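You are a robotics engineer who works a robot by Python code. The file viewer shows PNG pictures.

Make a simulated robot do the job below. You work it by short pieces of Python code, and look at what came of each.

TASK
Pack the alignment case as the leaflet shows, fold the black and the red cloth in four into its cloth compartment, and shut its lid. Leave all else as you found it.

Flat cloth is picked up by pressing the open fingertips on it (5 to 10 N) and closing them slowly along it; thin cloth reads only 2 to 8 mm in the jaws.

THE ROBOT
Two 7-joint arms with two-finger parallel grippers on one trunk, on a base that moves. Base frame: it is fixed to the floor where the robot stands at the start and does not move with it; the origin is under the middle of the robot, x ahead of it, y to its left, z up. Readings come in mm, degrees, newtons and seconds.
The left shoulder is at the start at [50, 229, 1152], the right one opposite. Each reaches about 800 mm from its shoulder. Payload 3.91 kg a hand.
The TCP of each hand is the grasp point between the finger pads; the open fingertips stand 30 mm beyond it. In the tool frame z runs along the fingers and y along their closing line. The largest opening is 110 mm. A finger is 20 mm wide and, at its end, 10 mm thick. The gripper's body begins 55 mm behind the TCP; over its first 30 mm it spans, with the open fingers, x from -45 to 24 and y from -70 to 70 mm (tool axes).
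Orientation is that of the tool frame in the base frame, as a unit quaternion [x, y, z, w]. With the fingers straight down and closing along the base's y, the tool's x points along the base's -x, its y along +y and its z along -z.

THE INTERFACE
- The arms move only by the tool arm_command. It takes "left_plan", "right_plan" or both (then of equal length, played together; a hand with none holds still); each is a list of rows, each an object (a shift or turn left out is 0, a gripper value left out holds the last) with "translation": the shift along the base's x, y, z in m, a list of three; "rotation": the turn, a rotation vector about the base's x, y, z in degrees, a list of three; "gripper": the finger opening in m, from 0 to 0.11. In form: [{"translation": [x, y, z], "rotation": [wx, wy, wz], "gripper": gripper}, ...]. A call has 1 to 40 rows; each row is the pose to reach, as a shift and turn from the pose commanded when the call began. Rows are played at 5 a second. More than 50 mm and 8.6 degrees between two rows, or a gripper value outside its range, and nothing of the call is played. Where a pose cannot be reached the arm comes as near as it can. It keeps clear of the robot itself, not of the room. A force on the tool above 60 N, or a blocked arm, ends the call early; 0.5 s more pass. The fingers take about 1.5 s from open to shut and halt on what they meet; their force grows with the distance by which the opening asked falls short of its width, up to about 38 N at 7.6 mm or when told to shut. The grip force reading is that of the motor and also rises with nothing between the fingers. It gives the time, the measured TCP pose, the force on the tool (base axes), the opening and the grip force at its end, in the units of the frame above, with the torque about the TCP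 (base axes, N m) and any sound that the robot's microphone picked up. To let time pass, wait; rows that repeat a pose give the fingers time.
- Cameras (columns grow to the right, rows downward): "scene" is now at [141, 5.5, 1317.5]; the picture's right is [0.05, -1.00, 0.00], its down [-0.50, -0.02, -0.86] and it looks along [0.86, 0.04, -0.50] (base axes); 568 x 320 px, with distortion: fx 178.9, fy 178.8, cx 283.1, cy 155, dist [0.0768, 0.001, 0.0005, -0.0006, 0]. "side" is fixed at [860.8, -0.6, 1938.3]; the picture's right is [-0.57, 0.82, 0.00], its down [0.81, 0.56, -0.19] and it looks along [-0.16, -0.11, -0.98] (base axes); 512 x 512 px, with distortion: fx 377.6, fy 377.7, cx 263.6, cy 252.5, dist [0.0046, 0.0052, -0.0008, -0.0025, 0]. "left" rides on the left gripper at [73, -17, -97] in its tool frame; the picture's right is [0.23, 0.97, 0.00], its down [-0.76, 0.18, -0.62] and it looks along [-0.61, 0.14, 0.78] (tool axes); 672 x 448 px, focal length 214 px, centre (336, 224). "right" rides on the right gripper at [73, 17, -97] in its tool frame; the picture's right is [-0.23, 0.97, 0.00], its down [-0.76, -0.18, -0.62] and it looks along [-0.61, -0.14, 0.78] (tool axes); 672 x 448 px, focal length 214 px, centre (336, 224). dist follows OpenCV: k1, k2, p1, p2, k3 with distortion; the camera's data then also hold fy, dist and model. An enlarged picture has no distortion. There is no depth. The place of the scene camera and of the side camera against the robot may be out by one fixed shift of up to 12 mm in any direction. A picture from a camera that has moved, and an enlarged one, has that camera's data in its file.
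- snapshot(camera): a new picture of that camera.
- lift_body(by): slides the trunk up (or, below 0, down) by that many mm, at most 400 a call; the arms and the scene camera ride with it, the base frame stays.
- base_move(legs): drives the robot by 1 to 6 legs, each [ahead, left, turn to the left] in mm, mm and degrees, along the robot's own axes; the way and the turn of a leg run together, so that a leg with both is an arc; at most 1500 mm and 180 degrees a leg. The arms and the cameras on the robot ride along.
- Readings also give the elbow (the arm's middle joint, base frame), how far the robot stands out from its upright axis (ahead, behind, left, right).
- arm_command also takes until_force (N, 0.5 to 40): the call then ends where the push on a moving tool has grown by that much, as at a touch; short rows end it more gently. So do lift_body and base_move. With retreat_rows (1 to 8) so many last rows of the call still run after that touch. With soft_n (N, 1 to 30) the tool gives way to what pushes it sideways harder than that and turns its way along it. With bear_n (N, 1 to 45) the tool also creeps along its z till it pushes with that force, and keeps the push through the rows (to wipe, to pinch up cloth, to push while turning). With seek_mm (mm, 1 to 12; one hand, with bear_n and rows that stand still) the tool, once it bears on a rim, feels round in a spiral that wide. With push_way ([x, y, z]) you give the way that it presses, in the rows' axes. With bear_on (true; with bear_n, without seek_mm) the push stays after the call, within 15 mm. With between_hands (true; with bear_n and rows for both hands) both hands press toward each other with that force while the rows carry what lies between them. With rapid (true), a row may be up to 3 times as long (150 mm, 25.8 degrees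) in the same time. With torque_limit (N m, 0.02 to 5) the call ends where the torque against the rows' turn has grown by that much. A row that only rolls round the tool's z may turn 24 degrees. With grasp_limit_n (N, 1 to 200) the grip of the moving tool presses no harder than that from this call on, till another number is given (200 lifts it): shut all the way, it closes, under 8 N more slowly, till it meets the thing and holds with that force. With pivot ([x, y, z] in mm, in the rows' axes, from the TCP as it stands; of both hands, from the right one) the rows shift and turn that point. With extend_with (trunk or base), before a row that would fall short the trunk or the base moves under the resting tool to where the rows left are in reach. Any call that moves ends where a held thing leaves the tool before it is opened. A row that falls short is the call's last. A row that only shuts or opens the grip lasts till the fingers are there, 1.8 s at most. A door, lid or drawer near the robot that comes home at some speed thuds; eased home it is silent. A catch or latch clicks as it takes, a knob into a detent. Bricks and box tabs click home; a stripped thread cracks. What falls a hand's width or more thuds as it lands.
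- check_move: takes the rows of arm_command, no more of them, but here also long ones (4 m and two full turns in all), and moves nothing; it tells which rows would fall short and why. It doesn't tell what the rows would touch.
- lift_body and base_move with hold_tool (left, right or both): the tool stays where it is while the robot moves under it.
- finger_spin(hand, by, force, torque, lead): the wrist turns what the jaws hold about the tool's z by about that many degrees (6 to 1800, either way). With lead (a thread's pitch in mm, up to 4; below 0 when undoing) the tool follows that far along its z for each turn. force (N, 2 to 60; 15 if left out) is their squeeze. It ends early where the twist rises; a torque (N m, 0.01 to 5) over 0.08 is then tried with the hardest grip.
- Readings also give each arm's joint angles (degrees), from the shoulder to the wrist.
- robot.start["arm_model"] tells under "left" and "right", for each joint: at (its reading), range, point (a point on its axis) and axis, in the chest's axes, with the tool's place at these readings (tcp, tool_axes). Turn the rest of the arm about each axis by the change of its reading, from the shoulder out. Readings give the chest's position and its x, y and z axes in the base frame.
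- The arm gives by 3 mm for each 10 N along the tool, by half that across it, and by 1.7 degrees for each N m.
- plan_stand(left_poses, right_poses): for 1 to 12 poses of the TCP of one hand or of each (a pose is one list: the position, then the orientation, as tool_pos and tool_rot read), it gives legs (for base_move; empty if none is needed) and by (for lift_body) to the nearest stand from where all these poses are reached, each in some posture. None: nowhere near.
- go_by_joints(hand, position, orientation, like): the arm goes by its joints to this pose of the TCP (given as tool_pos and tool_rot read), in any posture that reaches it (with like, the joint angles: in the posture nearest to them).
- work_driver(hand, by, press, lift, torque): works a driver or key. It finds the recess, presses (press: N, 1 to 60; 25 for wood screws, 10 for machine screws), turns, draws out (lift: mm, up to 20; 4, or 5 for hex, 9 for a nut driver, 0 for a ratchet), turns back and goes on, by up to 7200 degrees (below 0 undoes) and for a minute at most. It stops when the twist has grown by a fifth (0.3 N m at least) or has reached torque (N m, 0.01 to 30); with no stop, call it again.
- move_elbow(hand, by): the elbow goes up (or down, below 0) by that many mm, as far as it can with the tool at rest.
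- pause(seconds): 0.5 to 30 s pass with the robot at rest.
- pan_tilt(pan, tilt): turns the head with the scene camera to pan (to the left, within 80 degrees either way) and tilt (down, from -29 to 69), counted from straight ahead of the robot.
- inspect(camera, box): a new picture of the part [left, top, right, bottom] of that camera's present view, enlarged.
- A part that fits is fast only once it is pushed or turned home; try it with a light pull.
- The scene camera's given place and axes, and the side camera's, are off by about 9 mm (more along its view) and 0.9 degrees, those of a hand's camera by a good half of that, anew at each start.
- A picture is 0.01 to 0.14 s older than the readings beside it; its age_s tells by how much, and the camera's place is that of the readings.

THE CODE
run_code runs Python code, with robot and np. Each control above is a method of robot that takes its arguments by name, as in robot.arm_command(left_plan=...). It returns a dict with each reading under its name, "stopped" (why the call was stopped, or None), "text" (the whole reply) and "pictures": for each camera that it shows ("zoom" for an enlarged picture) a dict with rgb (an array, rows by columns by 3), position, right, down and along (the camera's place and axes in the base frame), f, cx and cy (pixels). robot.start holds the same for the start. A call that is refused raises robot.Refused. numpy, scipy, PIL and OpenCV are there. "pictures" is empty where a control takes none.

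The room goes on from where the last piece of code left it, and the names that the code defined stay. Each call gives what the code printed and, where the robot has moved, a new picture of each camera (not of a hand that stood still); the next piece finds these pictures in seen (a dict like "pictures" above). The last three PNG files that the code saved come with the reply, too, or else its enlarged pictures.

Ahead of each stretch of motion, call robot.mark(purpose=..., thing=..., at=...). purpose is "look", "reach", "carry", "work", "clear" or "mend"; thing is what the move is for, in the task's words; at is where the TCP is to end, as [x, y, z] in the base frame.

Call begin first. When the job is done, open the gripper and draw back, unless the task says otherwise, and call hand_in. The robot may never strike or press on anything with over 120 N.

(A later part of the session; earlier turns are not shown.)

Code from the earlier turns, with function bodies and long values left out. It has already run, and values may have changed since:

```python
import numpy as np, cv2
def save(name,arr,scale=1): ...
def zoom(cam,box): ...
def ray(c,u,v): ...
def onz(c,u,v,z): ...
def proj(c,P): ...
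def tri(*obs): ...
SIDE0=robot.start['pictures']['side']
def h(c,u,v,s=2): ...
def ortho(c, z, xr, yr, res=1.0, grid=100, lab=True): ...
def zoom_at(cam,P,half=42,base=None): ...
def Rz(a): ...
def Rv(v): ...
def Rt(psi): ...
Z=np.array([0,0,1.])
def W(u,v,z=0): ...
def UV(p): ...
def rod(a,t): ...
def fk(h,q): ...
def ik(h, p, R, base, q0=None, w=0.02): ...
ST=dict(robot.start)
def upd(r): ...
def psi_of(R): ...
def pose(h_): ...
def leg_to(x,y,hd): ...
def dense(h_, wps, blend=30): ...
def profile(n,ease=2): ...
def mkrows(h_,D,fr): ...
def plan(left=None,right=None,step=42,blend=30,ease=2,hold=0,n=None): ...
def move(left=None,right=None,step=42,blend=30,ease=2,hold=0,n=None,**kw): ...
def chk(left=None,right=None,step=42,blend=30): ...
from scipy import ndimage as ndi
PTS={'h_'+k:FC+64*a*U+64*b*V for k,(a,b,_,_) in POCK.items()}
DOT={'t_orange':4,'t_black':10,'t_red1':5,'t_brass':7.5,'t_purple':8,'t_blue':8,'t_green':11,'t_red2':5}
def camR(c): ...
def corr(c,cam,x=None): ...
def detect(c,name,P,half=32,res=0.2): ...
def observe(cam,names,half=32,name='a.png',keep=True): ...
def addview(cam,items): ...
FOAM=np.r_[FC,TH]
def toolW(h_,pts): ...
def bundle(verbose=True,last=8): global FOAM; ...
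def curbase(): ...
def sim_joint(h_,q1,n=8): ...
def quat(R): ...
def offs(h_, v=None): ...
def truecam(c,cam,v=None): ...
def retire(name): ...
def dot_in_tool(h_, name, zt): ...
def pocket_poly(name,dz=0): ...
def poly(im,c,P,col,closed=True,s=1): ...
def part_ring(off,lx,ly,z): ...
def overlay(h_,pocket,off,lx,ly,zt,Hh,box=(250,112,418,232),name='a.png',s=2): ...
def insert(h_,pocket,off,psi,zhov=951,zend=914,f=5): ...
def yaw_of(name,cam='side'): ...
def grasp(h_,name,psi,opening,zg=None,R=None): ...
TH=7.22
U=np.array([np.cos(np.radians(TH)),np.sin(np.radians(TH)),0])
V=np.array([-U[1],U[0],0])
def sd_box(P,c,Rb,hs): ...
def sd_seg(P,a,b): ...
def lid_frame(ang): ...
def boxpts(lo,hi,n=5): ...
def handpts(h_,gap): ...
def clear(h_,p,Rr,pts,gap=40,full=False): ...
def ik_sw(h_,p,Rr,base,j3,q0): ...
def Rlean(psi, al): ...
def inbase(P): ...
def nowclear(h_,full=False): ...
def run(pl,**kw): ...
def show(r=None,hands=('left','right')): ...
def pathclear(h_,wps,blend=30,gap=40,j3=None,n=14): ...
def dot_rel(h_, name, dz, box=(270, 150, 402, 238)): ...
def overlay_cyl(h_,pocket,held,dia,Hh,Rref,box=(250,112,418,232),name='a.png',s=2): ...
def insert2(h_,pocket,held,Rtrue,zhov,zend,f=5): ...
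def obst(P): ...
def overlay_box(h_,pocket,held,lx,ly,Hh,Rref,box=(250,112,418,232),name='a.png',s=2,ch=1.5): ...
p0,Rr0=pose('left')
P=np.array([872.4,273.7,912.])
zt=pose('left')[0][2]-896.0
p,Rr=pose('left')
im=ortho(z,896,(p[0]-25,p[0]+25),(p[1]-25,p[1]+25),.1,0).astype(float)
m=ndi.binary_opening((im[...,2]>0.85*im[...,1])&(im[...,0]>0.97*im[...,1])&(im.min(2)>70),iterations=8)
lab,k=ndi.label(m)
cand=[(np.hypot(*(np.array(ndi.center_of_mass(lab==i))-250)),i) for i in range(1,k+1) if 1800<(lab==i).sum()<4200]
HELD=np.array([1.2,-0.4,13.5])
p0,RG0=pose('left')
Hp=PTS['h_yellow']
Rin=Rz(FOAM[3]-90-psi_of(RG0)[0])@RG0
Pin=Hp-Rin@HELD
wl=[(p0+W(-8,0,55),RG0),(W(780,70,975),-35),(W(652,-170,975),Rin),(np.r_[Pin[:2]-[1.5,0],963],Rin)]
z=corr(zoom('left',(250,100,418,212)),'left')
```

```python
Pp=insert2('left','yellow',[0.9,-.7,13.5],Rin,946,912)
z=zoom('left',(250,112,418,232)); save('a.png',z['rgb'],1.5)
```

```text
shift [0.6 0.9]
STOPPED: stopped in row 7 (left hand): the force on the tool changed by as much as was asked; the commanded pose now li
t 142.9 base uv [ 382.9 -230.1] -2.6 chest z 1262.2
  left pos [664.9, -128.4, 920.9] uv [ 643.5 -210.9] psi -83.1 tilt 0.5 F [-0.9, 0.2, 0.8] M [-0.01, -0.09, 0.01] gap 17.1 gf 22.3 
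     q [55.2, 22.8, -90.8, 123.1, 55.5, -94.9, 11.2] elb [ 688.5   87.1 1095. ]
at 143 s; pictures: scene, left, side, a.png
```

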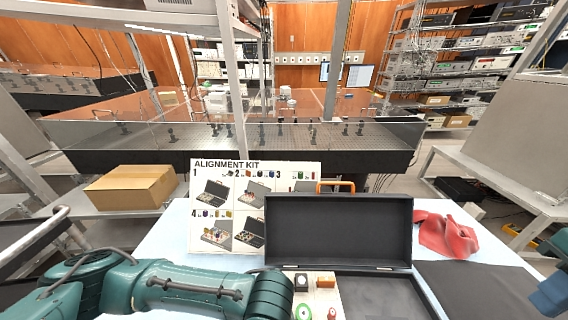

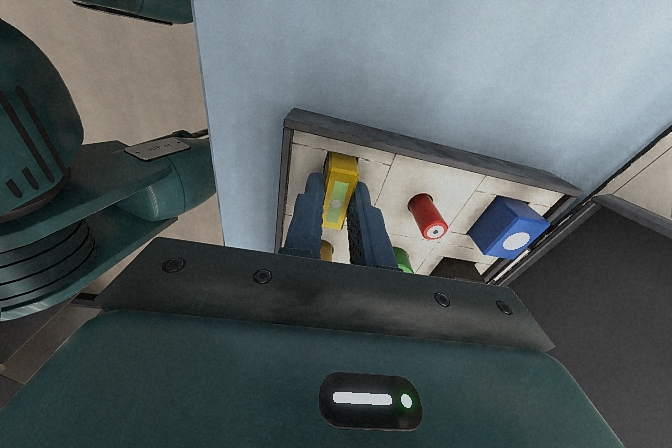

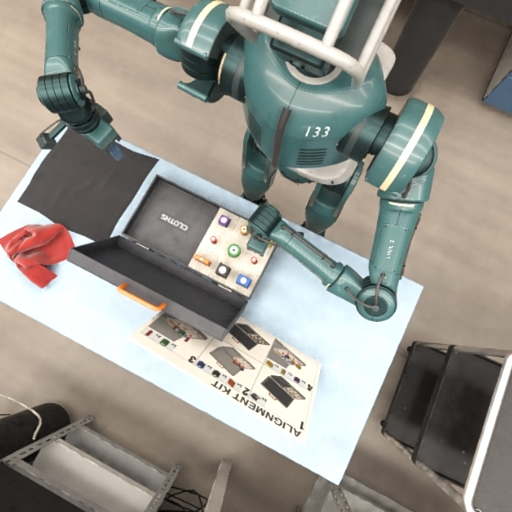

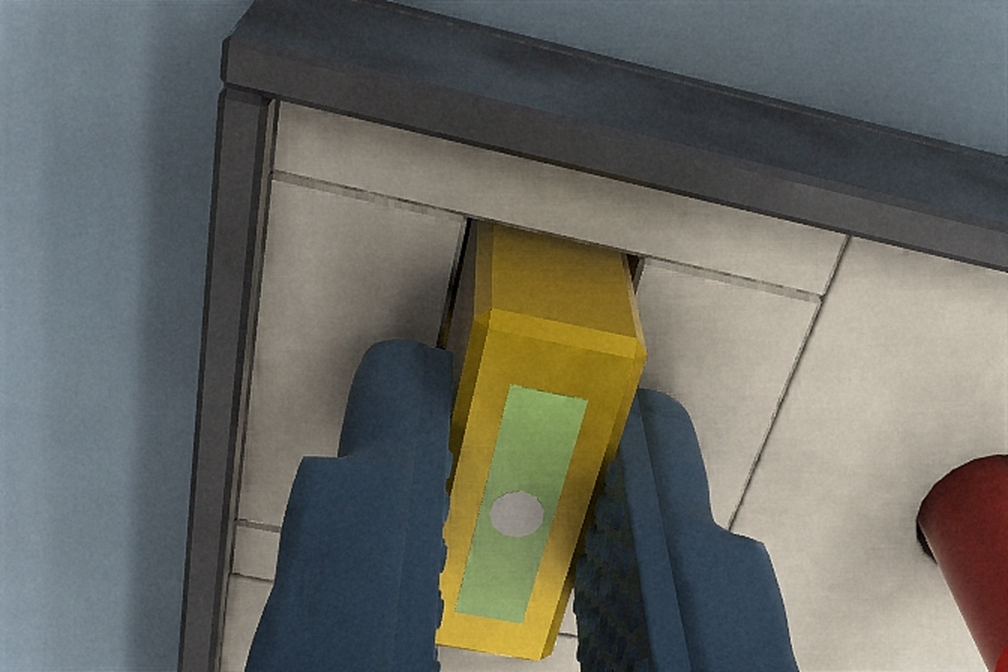

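```python
def orthoT(c,z,ur,vr,res=0.5,grid=50,gamma=1.0):
    us=np.arange(ur[1],ur[0],-res); vs=np.arange(vr[1],vr[0],-res); A,B=np.meshgrid(us,vs,indexing='ij')
    P=A.ravel()[:,None]*U+B.ravel()[:,None]*V+z*Z
    uv=proj(c,P).reshape(A.shape+(2,)).astype(np.float32); uv[((P-c['position'])@c['along']<=0).reshape(A.shape)]=-10
    im=cv2.remap(np.ascontiguousarray(c['rgb']),uv[...,0],uv[...,1],cv2.INTER_CUBIC); im=(255*(im/255.)**gamma).astype(np.uint8)
    if grid:
        ov=im.copy()
        for x in np.arange(np.ceil(ur[0]/grid)*grid,ur[1],grid): r=int(round((ur[1]-x)/res)); cv2.line(ov,(0,r),(im.shape[1],r),(0,255,255),1)
        for y in np.arange(np.ceil(vr[0]/grid)*grid,vr[1],grid): q=int(round((vr[1]-y)/res)); cv2.line(ov,(q,0),(q,im.shape[0]),(0,255,255),1)
        im=cv2.addWeighted(im,.7,ov,.3,0)
        for x in np.arange(np.ceil(ur[0]/grid)*grid,ur[1],grid): cv2.putText(im,'%d'%x,(2,int((ur[1]-x)/res)-2),0,.45,(255,0,255),1)
        for y in np.arange(np.ceil(vr[0]/grid)*grid,vr[1],grid): cv2.putText(im,'%d'%y,(int((vr[1]-y)/res)+2,12),0,.45,(255,0,255),1)
    return im
zs=corr(zoom('side',[0,100,215,315]),'side'); save('a.png',orthoT(zs,859,(520,1160),(-1000,-340),0.6))
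zc=corr(zoom('scene',[400,190,540,320]),'scene'); save('b.png',orthoT(zc,859,(700,1160),(-1000,-540),0.5))
ZC2=corr(zoom('scene',[405,200,490,270]),'scene'); save('c.png',ZC2['rgb'],2)
cS=corr(SIDE0,'side')
for n,p in dict(NR=(73,119),NL=(157.5,159.5),FR=(17.5,201.5),tabNR=(67,113)).items(): print(n,UV(onz(cS,*p,859)))
```

```text
NR [ 560.8 -916.6  859. ]
NL [ 558.5 -617.9  859. ]
FR [ 861.4 -918.2  859. ]
tabNR [ 552.  -943.9  859. ]
at 143 s; pictures: a.png, b.png, c.png
```

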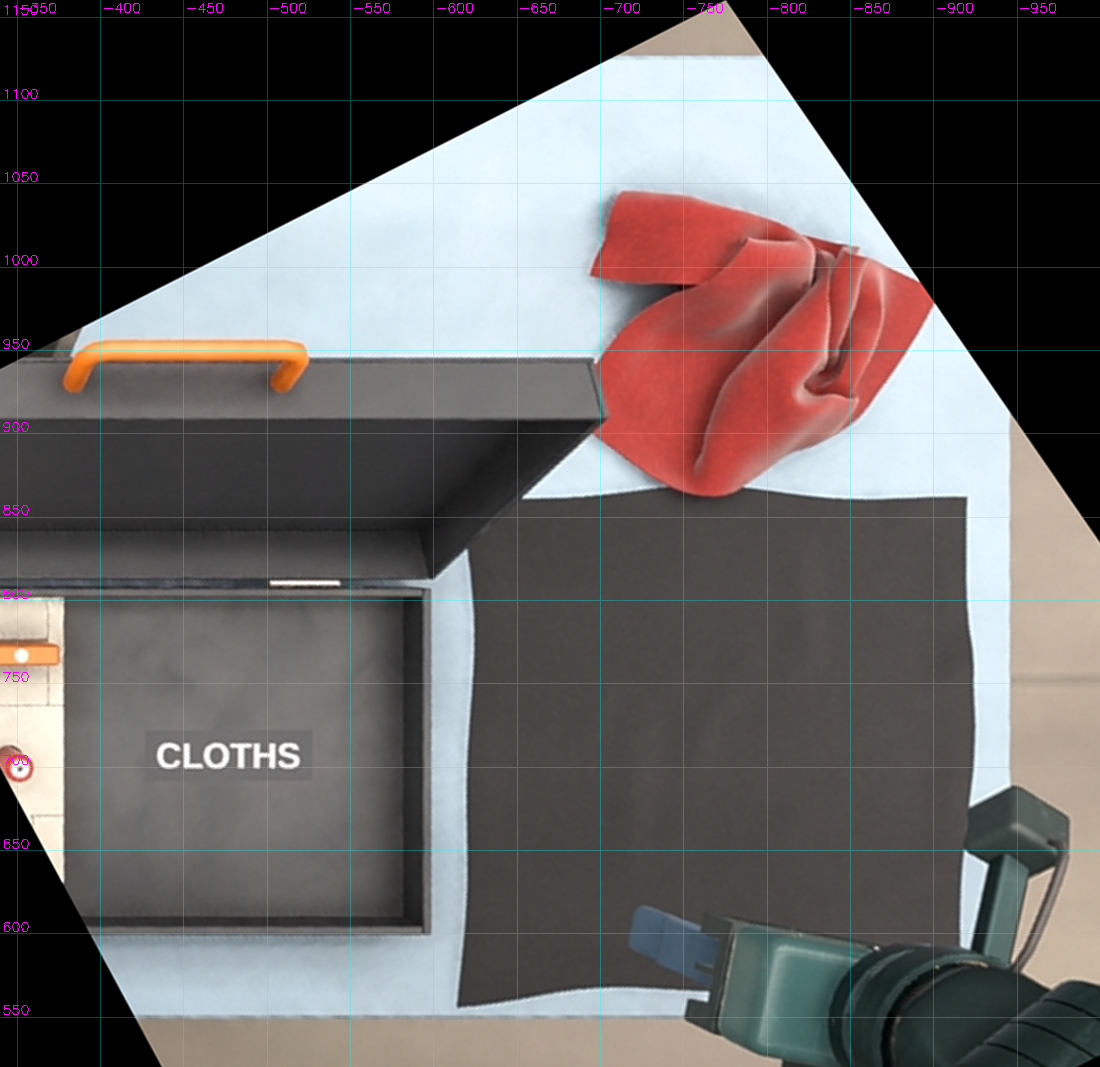

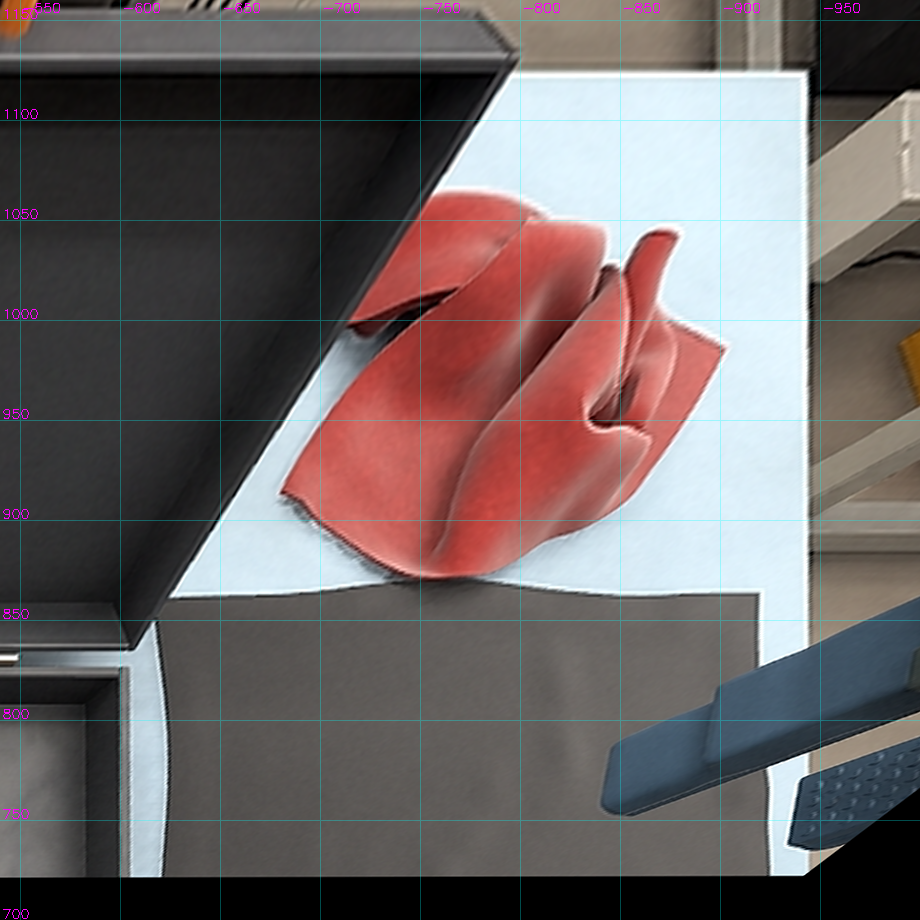

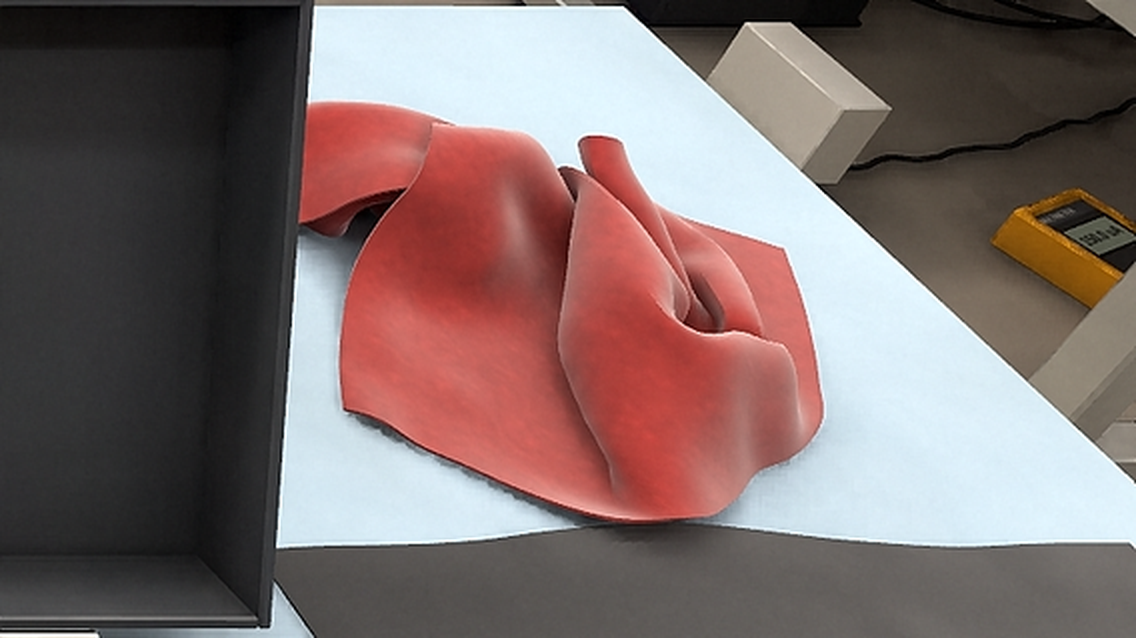

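```python
QRB=np.array([55,40,80,100,-70,-90,0.])
b=W(330,-650); base=(b[0],b[1],TH,1262)
print('right now',ST['right_joint angles'])
for nm,h_,p,Rr,q0 in [('f1 far','right',W(835,-768,888),Rt(TH),[60,40,-80,90,80,-80,30]),('f1 far up','right',W(835,-740,1045),Rt(TH),[60,40,-80,90,80,-80,30]),('f1 far end','right',W(835,-890,892),Rt(TH),[60,40,-80,90,80,-80,30]),
   ('f2','right',W(711,-868,888),Rlean(TH+90,8),[60,40,-80,90,80,-80,-40]),('f2 up','right',W(785,-527,1065),Rlean(TH+90,8),[60,40,-80,90,80,-80,-40]),('f2 end','right',W(645,-527,900),Rlean(TH+90,8),[60,40,-80,90,80,-80,-40]),
   ('f1 near','left',W(588,-768,888),Rt(TH),[60,20,-80,110,60,-90,60]),('f1 near up','left',W(588,-740,1045),Rt(TH),[60,20,-80,110,60,-90,60]),('f1 near end','left',W(588,-890,892),Rt(TH),[60,20,-80,110,60,-90,60]),
   ('f2','left',W(711,-762,888),Rlean(TH-90,8),[60,20,-80,110,60,-90,0]),('f2 up','left',W(785,-421,1065),Rlean(TH-90,8),[60,20,-80,110,60,-90,0]),('f2 end','left',W(645,-421,900),Rlean(TH-90,8),[60,20,-80,110,60,-90,0])]:
    q,e,pts=ik_sw(h_,p,Rr,base,-80,q0); print(nm,h_,round(e),q,UV(pts[3]),clear(h_,p,Rr,pts,10))
```

```text
right now [106.9, 92.8, -91.2, 131.5, -79.9, 102.0, 47.8]
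f1 far right 0 [ 61.7  24.4 -80.   76.7  65.5 -82.1  51.7] [ 637.5 -989.2 1127.5] {'finger-table': 0, 'body-table': 85, 'body-lid': 113}
f1 far up right 0 [ 79.7  24.2 -80.   85.1  80.1 -94.8  59.6] [ 666.7 -988.2 1213.2] {'body-lid': 96, 'finger-lid': 138, 'flange-lid': 142}
f1 far end right 0 [ 62.   40.7 -80.   81.1  70.4 -78.4  40.6] [  600.7 -1066.1  1148.8] {'finger-table': 4, 'body-table': 89, 'cam-table': 122}
f2 right 0 [ 52.6  56.  -80.  110.7  67.7 -71.  -35.5] [  532.7 -1125.1  1149.6] {'finger-table': -1, 'body-table': 81, 'cam-table': 104}
f2 up right 0 [ 81.4  -4.5 -80.   71.1  80.5 -89.5 -15.8] [ 684.6 -834.8 1219.6] {'body-lid': 57, 'finger-lid': 66, 'body-handle': 107}
f2 end right 0 [ 46.6  -1.8 -80.   91.5  46.8 -91.5  -4.5] [ 607.2 -849.5 1052.1] {'finger-table': 11, 'body-table': 93, 'body-lid': 112}
f1 near left 0 [  36.9   -6.2  -80.    94.3   36.6 -104.3   88.2] [ 566.7 -473.9 1019.4] {'finger-table': 0, 'body-table': 85, 'fore-table': 115}
f1 near up left 0 [  67.8   -4.1  -80.   110.2   72.4 -107.8  109.6] [ 666.3 -462.8 1149. ] {'finger-table': 157, 'fore-lid': 194, 'fore-handle': 212}
f1 near end left 29 [ 48.4 -20.  -89.5  75.3  48.1 -86.6  93.6] [ 592.9 -545.8 1073.3] {'finger-table': 4, 'body-table': 89, 'cam-table': 122}
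f2 left 0 [ 52.5  -1.1 -80.   80.   53.1 -84.6 -13.2] [ 627.7 -446.7 1076.2] {'finger-table': -1, 'body-table': 81, 'cam-table': 104}
f2 up left 0 [ 81.   54.4 -80.  104.3  90.8 -87.8 -40.6] [ 574.7 -180.5 1234.6] {'body-lid': 57, 'finger-lid': 66, 'body-handle': 70}
f2 end left 0 [ 48.   65.3 -80.  124.8  63.3 -70.  -29.5] [ 492.  -147.7 1165.8] {'finger-table': 11, 'body-table': 93, 'body-lid': 112}
at 143 s; pictures: none, as the robot has not moved
```

```python
p0,_=pose('left')
robot.mark(purpose='clear',thing='yellow level',at=[float(p0[0]),float(p0[1]),1000.])
move(left=[(None,None,29)],n=1)
move(left=[(p0+[0,0,55],None,30),(p0+W(8,-50,85),-110,44)],blend=30)
robot.mark(purpose='reach',thing='black cloth',at=[float(x) for x in W(588,-768,890)])
b=W(330,-675); r=upd(robot.base_move(legs=[leg_to(b[0],b[1],TH)])); print(r['stopped'])
r=upd(robot.pan_tilt(pan=-5,tilt=56)); show()
tgt=W(842,-768,960); qB,e,pts=ik_sw('right',tgt,Rt(TH),curbase(),-80,[60,40,-80,90,80,-80,30]); print(qB); sim_joint('right',qB)
```

```text
None
t 151.1 base uv [ 332.2 -671.5] 0.5 chest z 1262.0
  left pos [683.4, -608.2, 1005.9] uv [ 601.5 -689.3] psi -106.5 tilt 0.0 F [-0.5, -0.1, 0.0] M [0.01, -0.06, 0.02] gap 43.4 gf 0.0 
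     q [68.1, 11.5, -85.9, 120.4, 71.1, -100.3, -7.6] elb [ 665.9 -399.9 1149. ]
  right pos [751.2, -950.5, 1140.0] uv [  625.8 -1037.4] psi 179.5 tilt 0.3 F [-0.6, 0.2, -0.1] M [-0.04, -0.07, -0.02] gap 43.7 gf 0.1 
     q [106.9, 92.7, -91.2, 131.5, -79.9, 102.0, 47.8] elb [  388.9 -1211.5  1263.1]
[ 69.7  23.8 -80.   80.7  71.5 -88.5  56. ]
0.0 [ 752.1 -949.4 1139.9] psi 180 tilt 0 elb [  540.2 -1152.9  1263.2]
0.12 [ 784.9 -837.2 1159.5] psi -179 tilt 30 elb [  584.6 -1142.5  1273.1]
0.25 [ 825.7 -744.  1212.9] psi 175 tilt 58 elb [  628.2 -1125.3  1275.4]
0.38 [ 892.7 -688.1 1267.7] psi 167 tilt 81 elb [  669.1 -1101.8  1270.3]
0.5 [ 980.  -668.8 1283. ] psi 155 tilt 93 elb [  705.7 -1072.5  1258.2]
0.62 [1056.  -670.6 1234.9] psi 120 tilt 86 elb [  736.1 -1038.3  1240.2]
0.75 [1081.3 -674.  1134.9] psi 31 tilt 64 elb [  759.3 -1000.1  1217.4]
0.88 [1034.7 -668.5 1026.5] psi 11 tilt 34 elb [ 774.  -958.7 1191.5]
1.0 [ 931.8 -656.1  960. ] psi 7 tilt 0 elb [ 779.9 -915.2 1164.2]
at 151 s; pictures: scene, right, left, side
```

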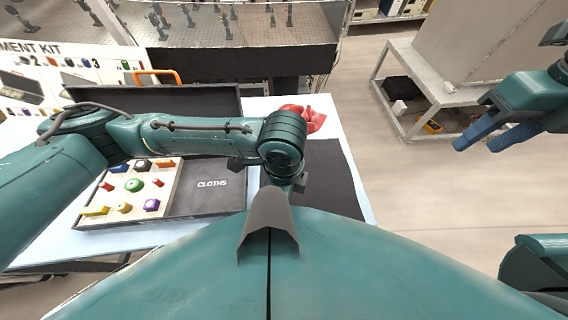

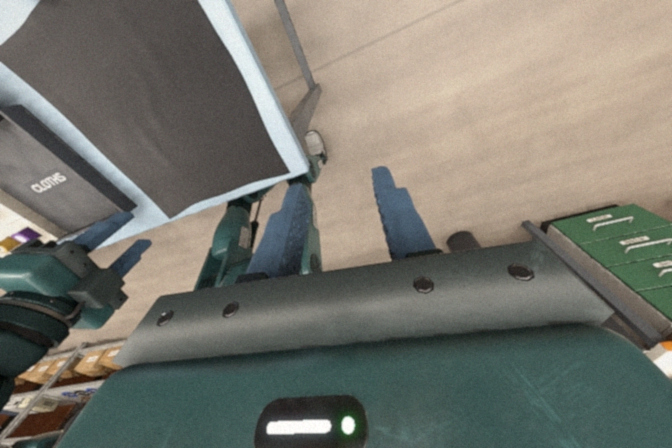

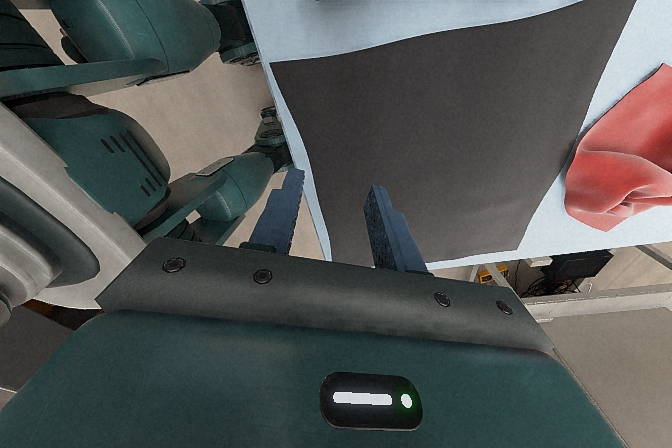

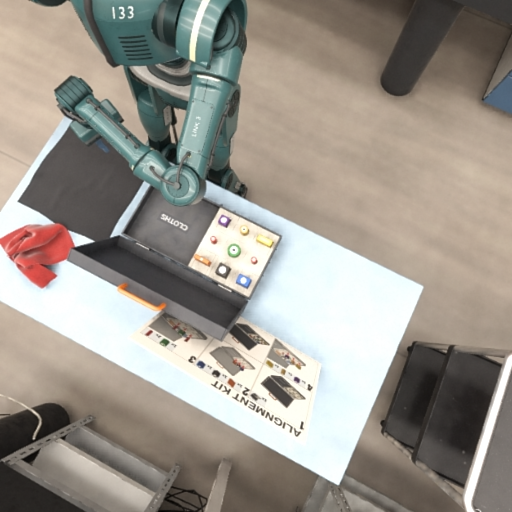

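```python
HH={'orange':50,'black':44.5,'blue':45.5,'green':41.5,'redL':52.5,'redR':52.5,'purple':42.5,'brass':49,'yellow':41}
for k,dd in dict(orange=4,black=10,blue=8,green=11,redL=5,redR=5,purple=8,brass=7.5).items():
    PTS['t_in_'+k]=PTS['h_'+k]*[1,1,0]+[0,0,864.5+HH[k]]; DOT['t_in_'+k]=dd
nm=[k for k in PTS if k.startswith('t_in_')]
va=observe('side',nm,half=22,name='a.png',keep=False); vb=observe('scene',nm,half=26,name='b.png',keep=False)
for k in nm: PTS.pop(k)
robot.mark(purpose='reach',thing='black cloth',at=[float(x) for x in W(842,-768,890)])
try:
    r=upd(robot.go_by_joints(hand='right',position=[float(x) for x in tgt],orientation=quat(Rt(TH)),like=[float(x) for x in qB])); print(r['stopped']); show()
except robot.Refused as e: print('refused',e)
```

```text
side t_in_orange [-0.2 -0.8  0. ]
   side t_in_black [-0.5 -0.9  0. ]
   side t_in_blue [-0.7 -0.5  0. ]
   side t_in_green [-0.1  0.4  0. ]
   side t_in_redL [ 0.5 -0.5  0. ]
   side t_in_redR [-0.4  0.5  0. ]
   side t_in_purple [ 1.1 -0.6  0. ]
   side t_in_brass [ 0.3 -0.7  0. ]
   scene t_in_orange [-3.5 -0.3  0. ]
   scene t_in_black [-4.1 -1.   0. ]
   scene t_in_green [-3.2  1.5  0. ]
   scene t_in_redL [-3.2 -0.4  0. ]
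   scene t_in_redR [-4.   0.3  0. ]
   scene t_in_purple [-2.8 -1.   0. ]
   scene t_in_brass [-3.9 -1.5  0. ]
None
t 156.6 base uv [ 332.2 -671.5] 0.5 chest z 1262.1
  left pos [683.4, -608.2, 1005.9] uv [ 601.5 -689.3] psi -106.5 tilt 0.0 F [-0.3, -0.2, 0.0] M [0.02, -0.03, 0.02] gap 43.4 gf 0.0 
     q [68.1, 11.5, -85.9, 120.4, 71.1, -100.3, -7.6] elb [ 665.9 -399.9 1149. ]
  right pos [931.8, -656.4, 960.0] uv [ 841.9 -768.3] psi 7.2 tilt 0.0 F [-0.5, -0.1, 0.0] M [0.01, -0.06, 0.01] gap 43.7 gf 0.0 
     q [70.7, 23.8, -81.6, 80.6, 72.6, -87.5, 56.1] elb [  659.6 -1006.9  1168.8]
at 157 s; pictures: scene, right, side, a.png, b.png
```

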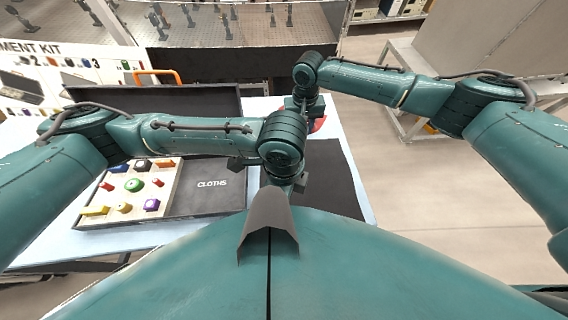

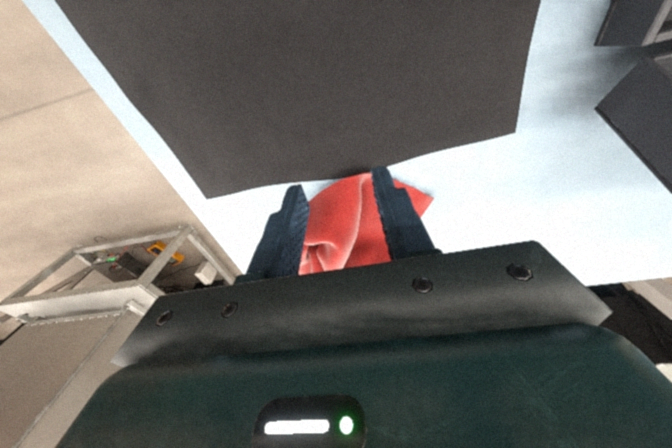

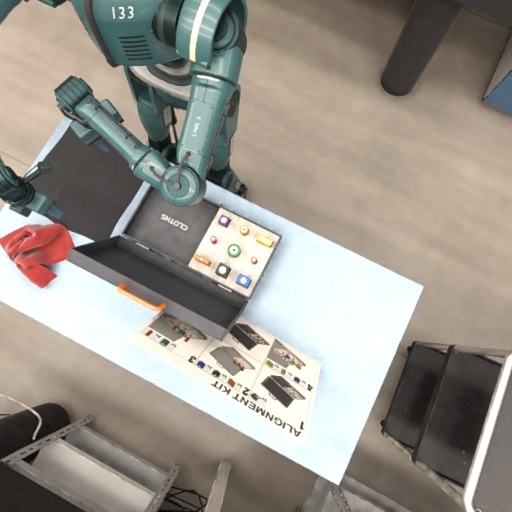

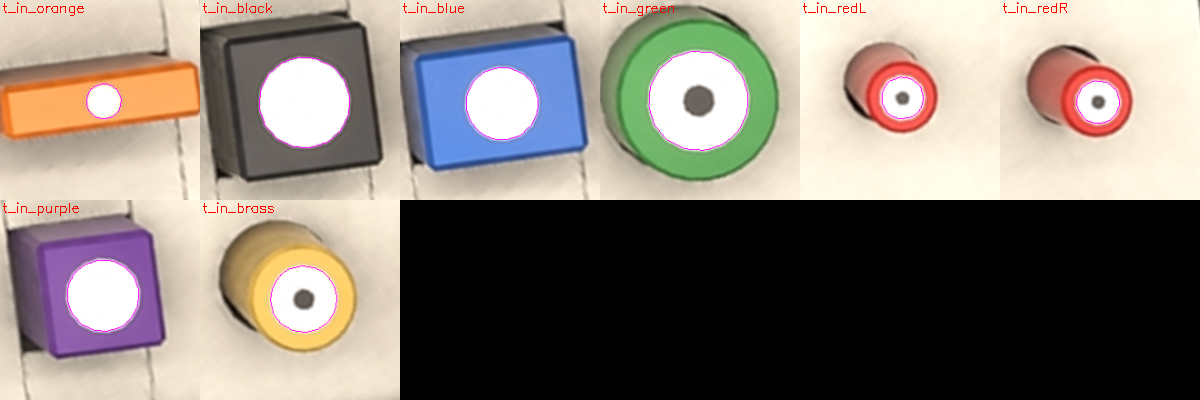

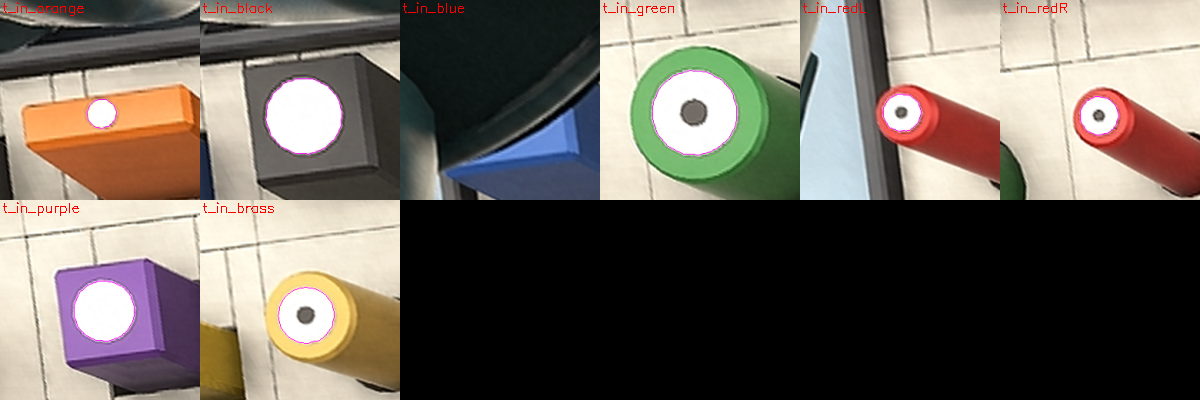

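```python
c=corr(seen['right'],'right'); print('far corners by right cam',UV(onz(c,206,197,859)),UV(onz(c,516,132,859)))
wl=[(W(590,-755,975),TH-170,46),(W(590,-768,925),TH-180,46)]; wr=[(W(842,-768,925),TH,46)]
chk(left=wl,right=wr)
move(left=wl,right=wr); show()
cl=corr(robot.snapshot(camera='left')['pictures']['left'],'left'); cr=corr(robot.snapshot(camera='right')['pictures']['right'],'right')
save('a.png',np.vstack([orthoT(cr,859,(740,900),(-960,-580),0.4,20,.7),orthoT(cl,859,(530,690),(-960,-580),0.4,20,.7)]))
```

```text
far corners by right cam [ 857.7 -914.4  859. ] [ 860.9 -615.2  859. ]
11 rows: every row is in reach
t 159.2 base uv [ 332.2 -671.5] 0.5 chest z 1262.1
  left pos [681.7, -687.8, 925.0] uv [ 589.9 -768. ] psi -173.0 tilt 0.1 F [-0.7, 0.0, 0.2] M [0.0, -0.08, 0.02] gap 46.5 gf 0.0 
     q [67.9, -3.1, -100.5, 102.2, 66.5, -86.3, -72.3] elb [ 664.4 -478.3 1142.9]
  right pos [931.7, -655.5, 925.1] uv [ 841.9 -767.4] psi 7.2 tilt 0.0 F [-0.3, 0.2, 0.0] M [-0.03, -0.04, 0.0] gap 46.8 gf 0.1 
     q [67.6, 22.6, -82.7, 77.6, 70.2, -84.1, 55.0] elb [  655.4 -1000.4  1152.9]
at 159 s; pictures: scene, right, left, side, a.png
```

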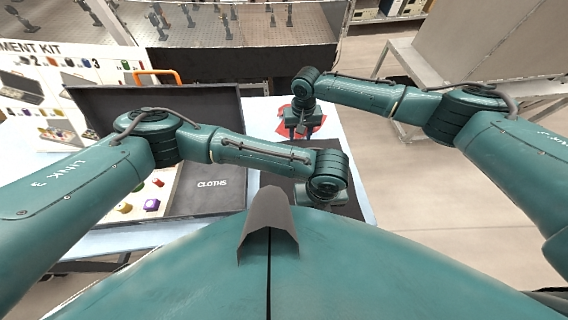

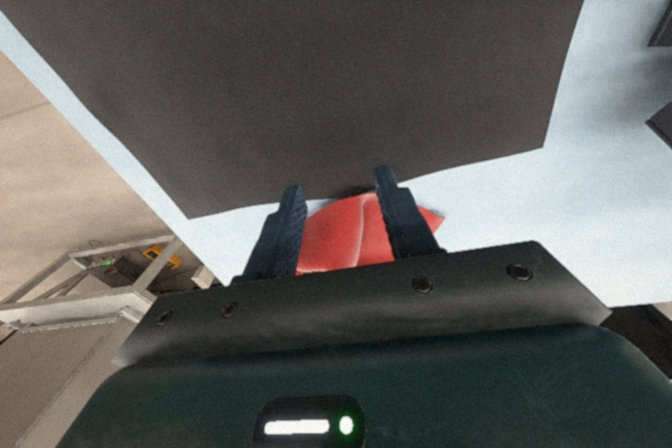

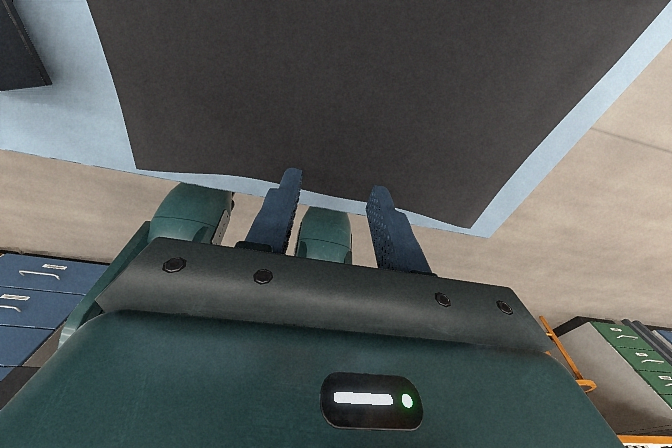

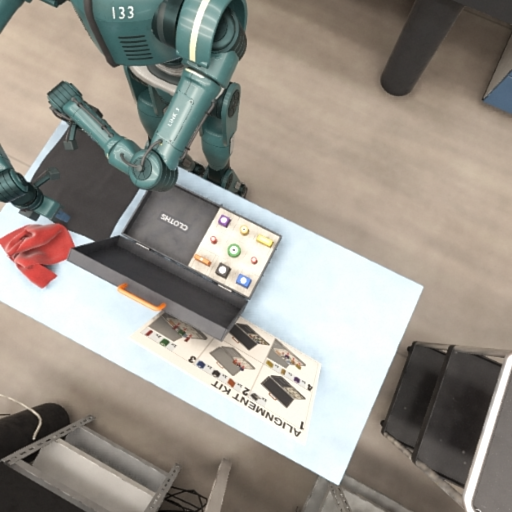

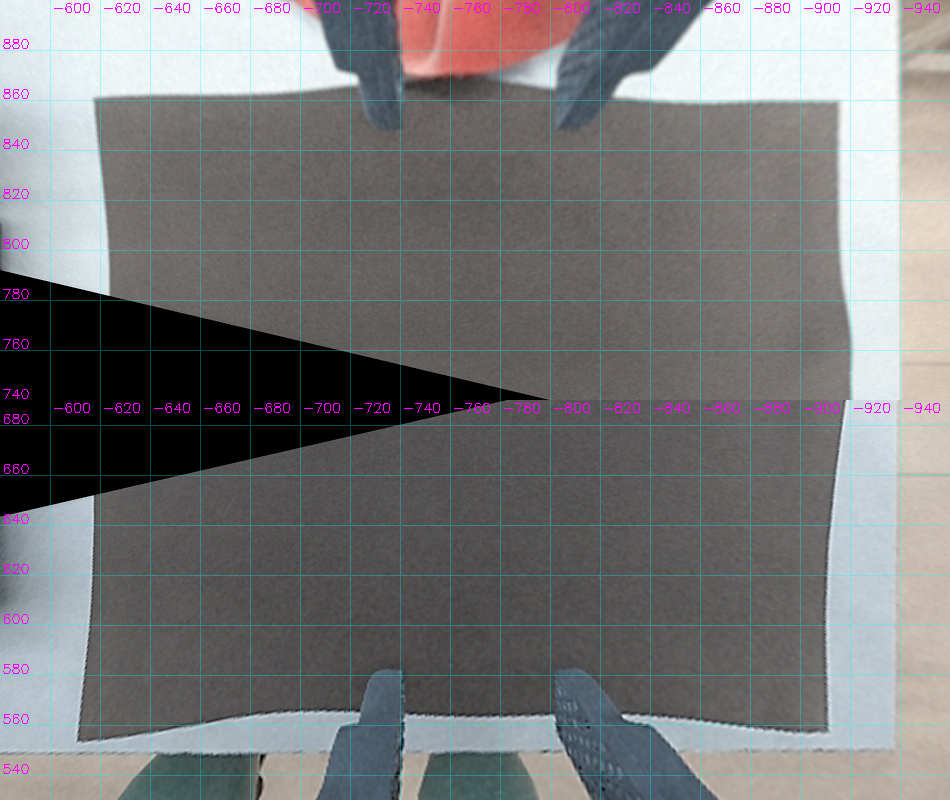

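```python
def pinch_rows(h_,g0,nwait=5,nclose=10,nhold=3):
    gs=[g0]*nwait+list(np.linspace(g0,0,nclose+1)[1:])+[0]*nhold
    return [{'translation':[0,0,0],'rotation':[0,0,0],'gripper':float(g)/1000} for g in gs]
move(left=[(W(587,-762,893),TH-180,46)],right=[(W(843,-767.5,893),TH,46)],step=14); show()
robot.mark(purpose='work',thing='black cloth',at=[float(x) for x in W(587,-762,888)])
r=run({'left_plan':pinch_rows('left',46),'right_plan':pinch_rows('right',46)},bear_n=7,grasp_limit_n=200); show()
ims=[zoom(k,[236,110,436,243])['rgb'] for k in('left','right')]; save('a.png',255*(np.hstack(ims)/255)**.7)
```

```text
t 160.3 base uv [ 332.2 -671.5] 0.5 chest z 1262.1
  left pos [678.4, -681.7, 893.1] uv [ 587.3 -761.6] psi -172.9 tilt 0.1 F [-0.5, 0.0, 0.0] M [0.01, -0.07, 0.01] gap 46.5 gf 0.0 
     q [65.1, -2.2, -103.8, 100.7, 63.1, -83.2, -72.8] elb [ 658.8 -473.6 1128. ]
  right pos [932.6, -656.3, 892.7] uv [ 842.7 -768.3] psi 7.2 tilt 0.1 F [-0.2, 0.0, -0.1] M [-0.01, -0.03, 0.0] gap 46.8 gf 0.1 
     q [64.8, 21.3, -83.6, 73.9, 68.2, -80.8, 53.4] elb [ 652.2 -993.9 1138. ]
t 167.5 base uv [ 332.2 -671.5] 0.5 chest z 1262.3
  left pos [678.1, -683.0, 890.2] uv [ 586.9 -762.8] psi -172.8 tilt 0.3 F [0.8, 1.1, 7.6] M [0.09, -0.01, 0.0] gap 8.4 gf 35.3 
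     q [64.8, -2.6, -104.1, 100.0, 62.6, -83.1, -72.8] elb [ 657.4 -475.3 1126.1]
  right pos [932.3, -654.5, 890.0] uv [ 842.7 -766.5] psi 7.3 tilt 0.2 F [-2.9, -0.4, 7.8] M [0.01, 0.01, -0.03] gap 2.5 gf 38.0 
     q [64.3, 20.9, -83.2, 73.2, 67.8, -80.5, 52.9] elb [ 651.4 -991.8 1136.1]
at 168 s; pictures: scene, right, left, side, a.png
```

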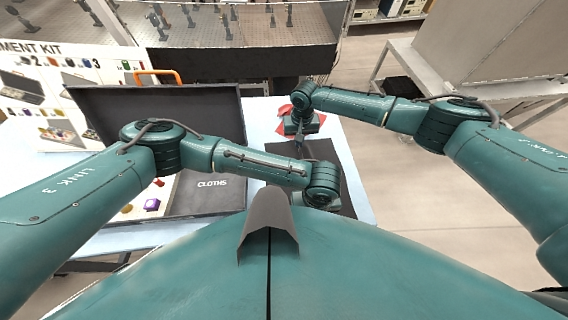

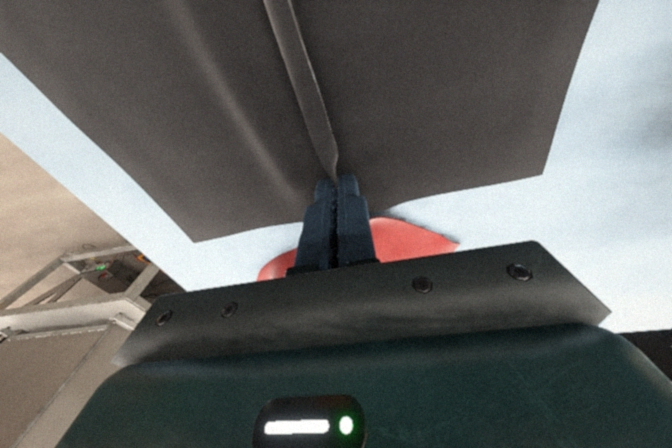

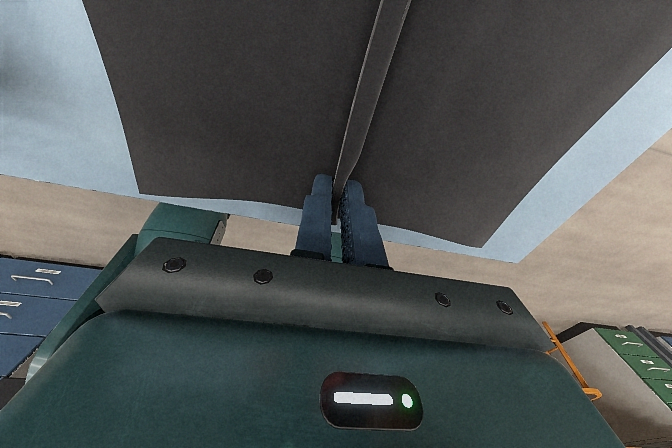

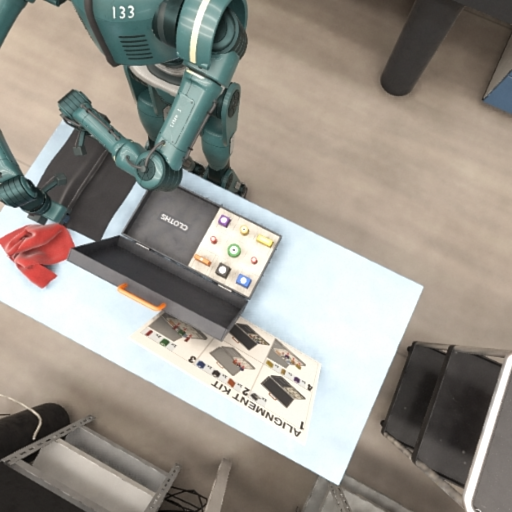

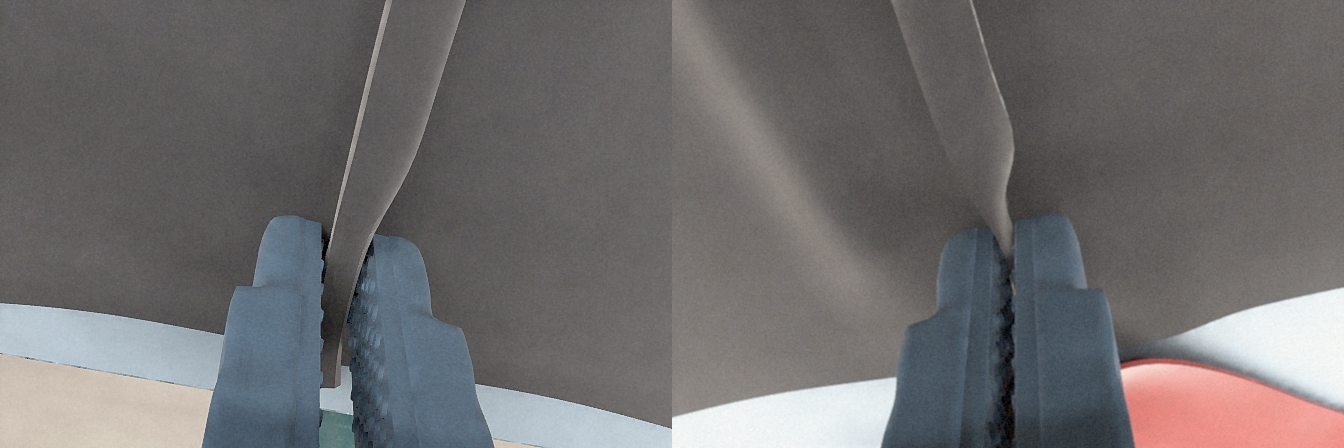

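```python
cr=corr(seen['right'],'right'); cl=corr(seen['left'],'left')
print('far',UV(onz(cr,193,241,859)),UV(onz(cr,542,174,859)),'near',UV(onz(cl,139,193,859)),UV(onz(cl,481,247,859)))
pl,_=pose('left'); pr,_=pose('right')
wl=[(pl+W(0,0,110),),(pl+W(0,-40,160),)]; wr=[(pr+W(0,0,110),),(pr+W(0,-40,160),)]
chk(left=wl,right=wr,step=20)
move(left=wl,right=wr,step=20,blend=40); show()
save('a.png',zoom('scene',[230,90,400,240])['rgb'],2)
```

```text
far [ 861.5 -888.4  859. ] [ 861.2 -640.4  859. ] near [ 553.4 -631.2  859. ] [ 561.1 -893.   859. ]
11 rows: every row is in reach
t 170.2 base uv [ 332.2 -671.5] 0.5 chest z 1262.8
  left pos [682.7, -721.7, 1047.8] uv [ 586.6 -801.8] psi -172.7 tilt 0.3 F [-0.2, 0.1, 0.0] M [0.01, -0.05, 0.0] gap 8.4 gf 34.9 
     q [77.7, -10.3, -86.6, 102.3, 79.1, -97.9, -68.8] elb [ 675.4 -517.  1200.1]
  right pos [937.4, -695.8, 1046.4] uv [ 842.5 -808.1] psi 7.3 tilt 0.3 F [-0.7, 0.1, -0.3] M [-0.01, -0.06, -0.02] gap 2.5 gf 38.4 
     q [76.7, 30.6, -75.4, 87.1, 78.2, -96.8, 54.4] elb [  653.4 -1040.4  1203.9]
at 171 s; pictures: scene, right, left, side, a.png
```

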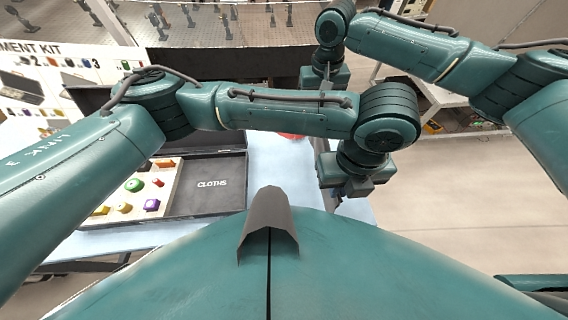

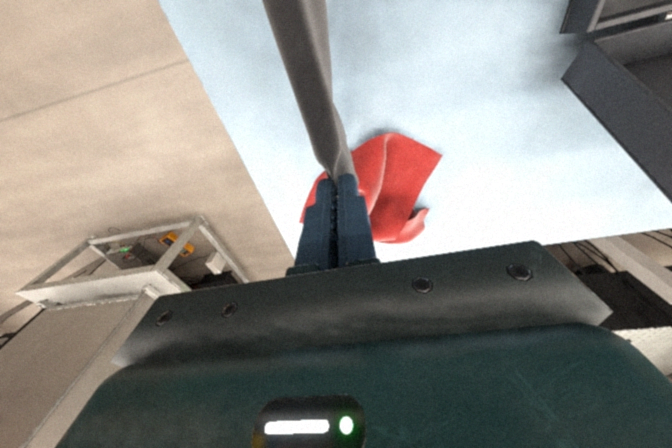

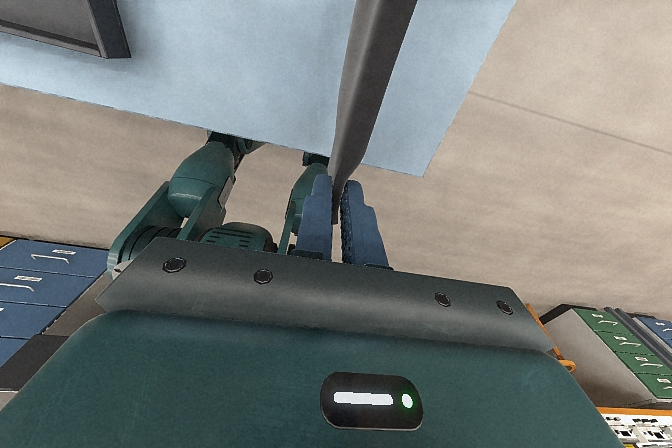

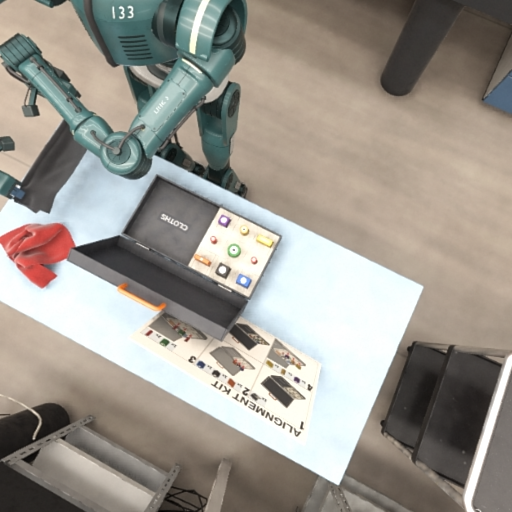

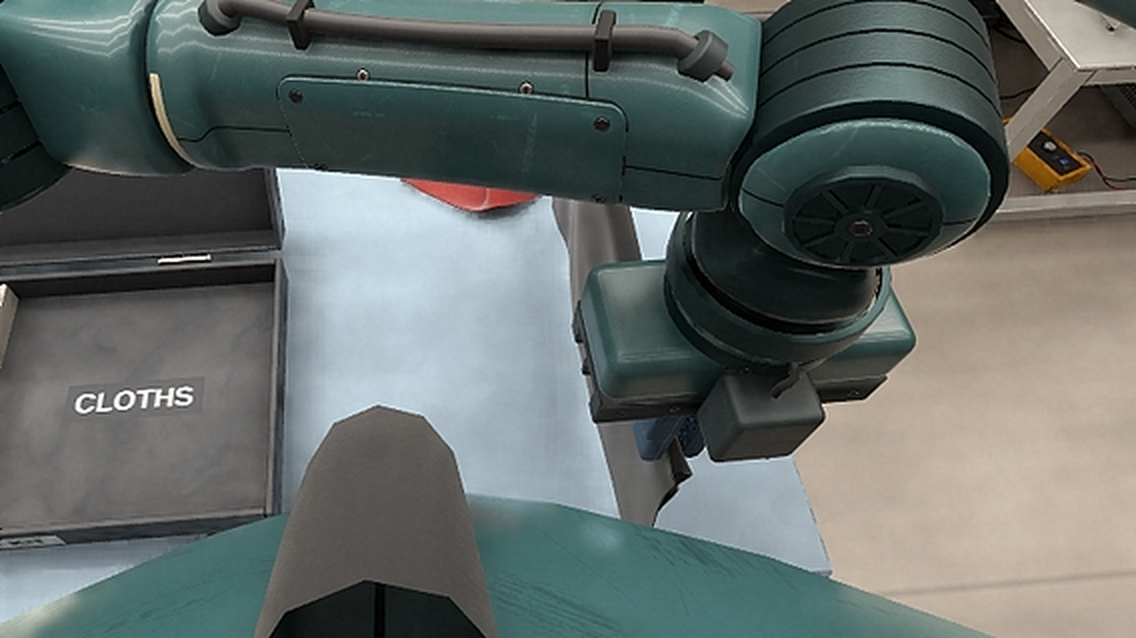

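```python
pl,_=pose('left'); pr,_=pose('right')
robot.mark(purpose='work',thing='black cloth',at=[float(x) for x in W(587,-688,896)])
wl=[(W(587,-842,1036),),(W(587,-790,1000),),(W(587,-700,905),),(W(587,-688,896),)]; wr=[(W(842,-846,1036),),(W(842,-794,1000),),(W(842,-704,905),),(W(842,-692,896),)]
chk(left=wl,right=wr,step=22,blend=15)
move(left=wl,right=wr,step=22,blend=15); show(); print(nowclear('right'))
zs=corr(zoom('side',[0,100,190,290]),'side'); save('a.png',orthoT(zs,862,(520,920),(-960,-560),0.5,50,.7))
```

```text
14 rows: every row is in reach
t 175.5 base uv [ 332.2 -671.5] 0.5 chest z 1262.3
  left pos [669.3, -609.3, 896.0] uv [ 587.4 -688.6] psi -172.8 tilt 0.3 F [-0.3, 0.0, 0.0] M [0.02, -0.06, 0.0] gap 8.4 gf 35.2 
     q [66.3, 11.4, -105.0, 113.9, 60.5, -82.4, -72.7] elb [ 659.  -398.9 1134.1]
  right pos [922.9, -580.7, 895.7] uv [ 842.6 -692.1] psi 7.1 tilt 0.2 F [-0.5, -0.1, 0.5] M [-0.01, -0.04, -0.04] gap 2.5 gf 37.5 
     q [65.0, 9.2, -83.0, 65.5, 66.2, -82.2, 56.8] elb [ 663.5 -929.7 1134.1]
{'finger-table': 8, 'body-lid': 37, 'flange-lid': 64}
at 175 s; pictures: scene, right, left, side, a.png
```

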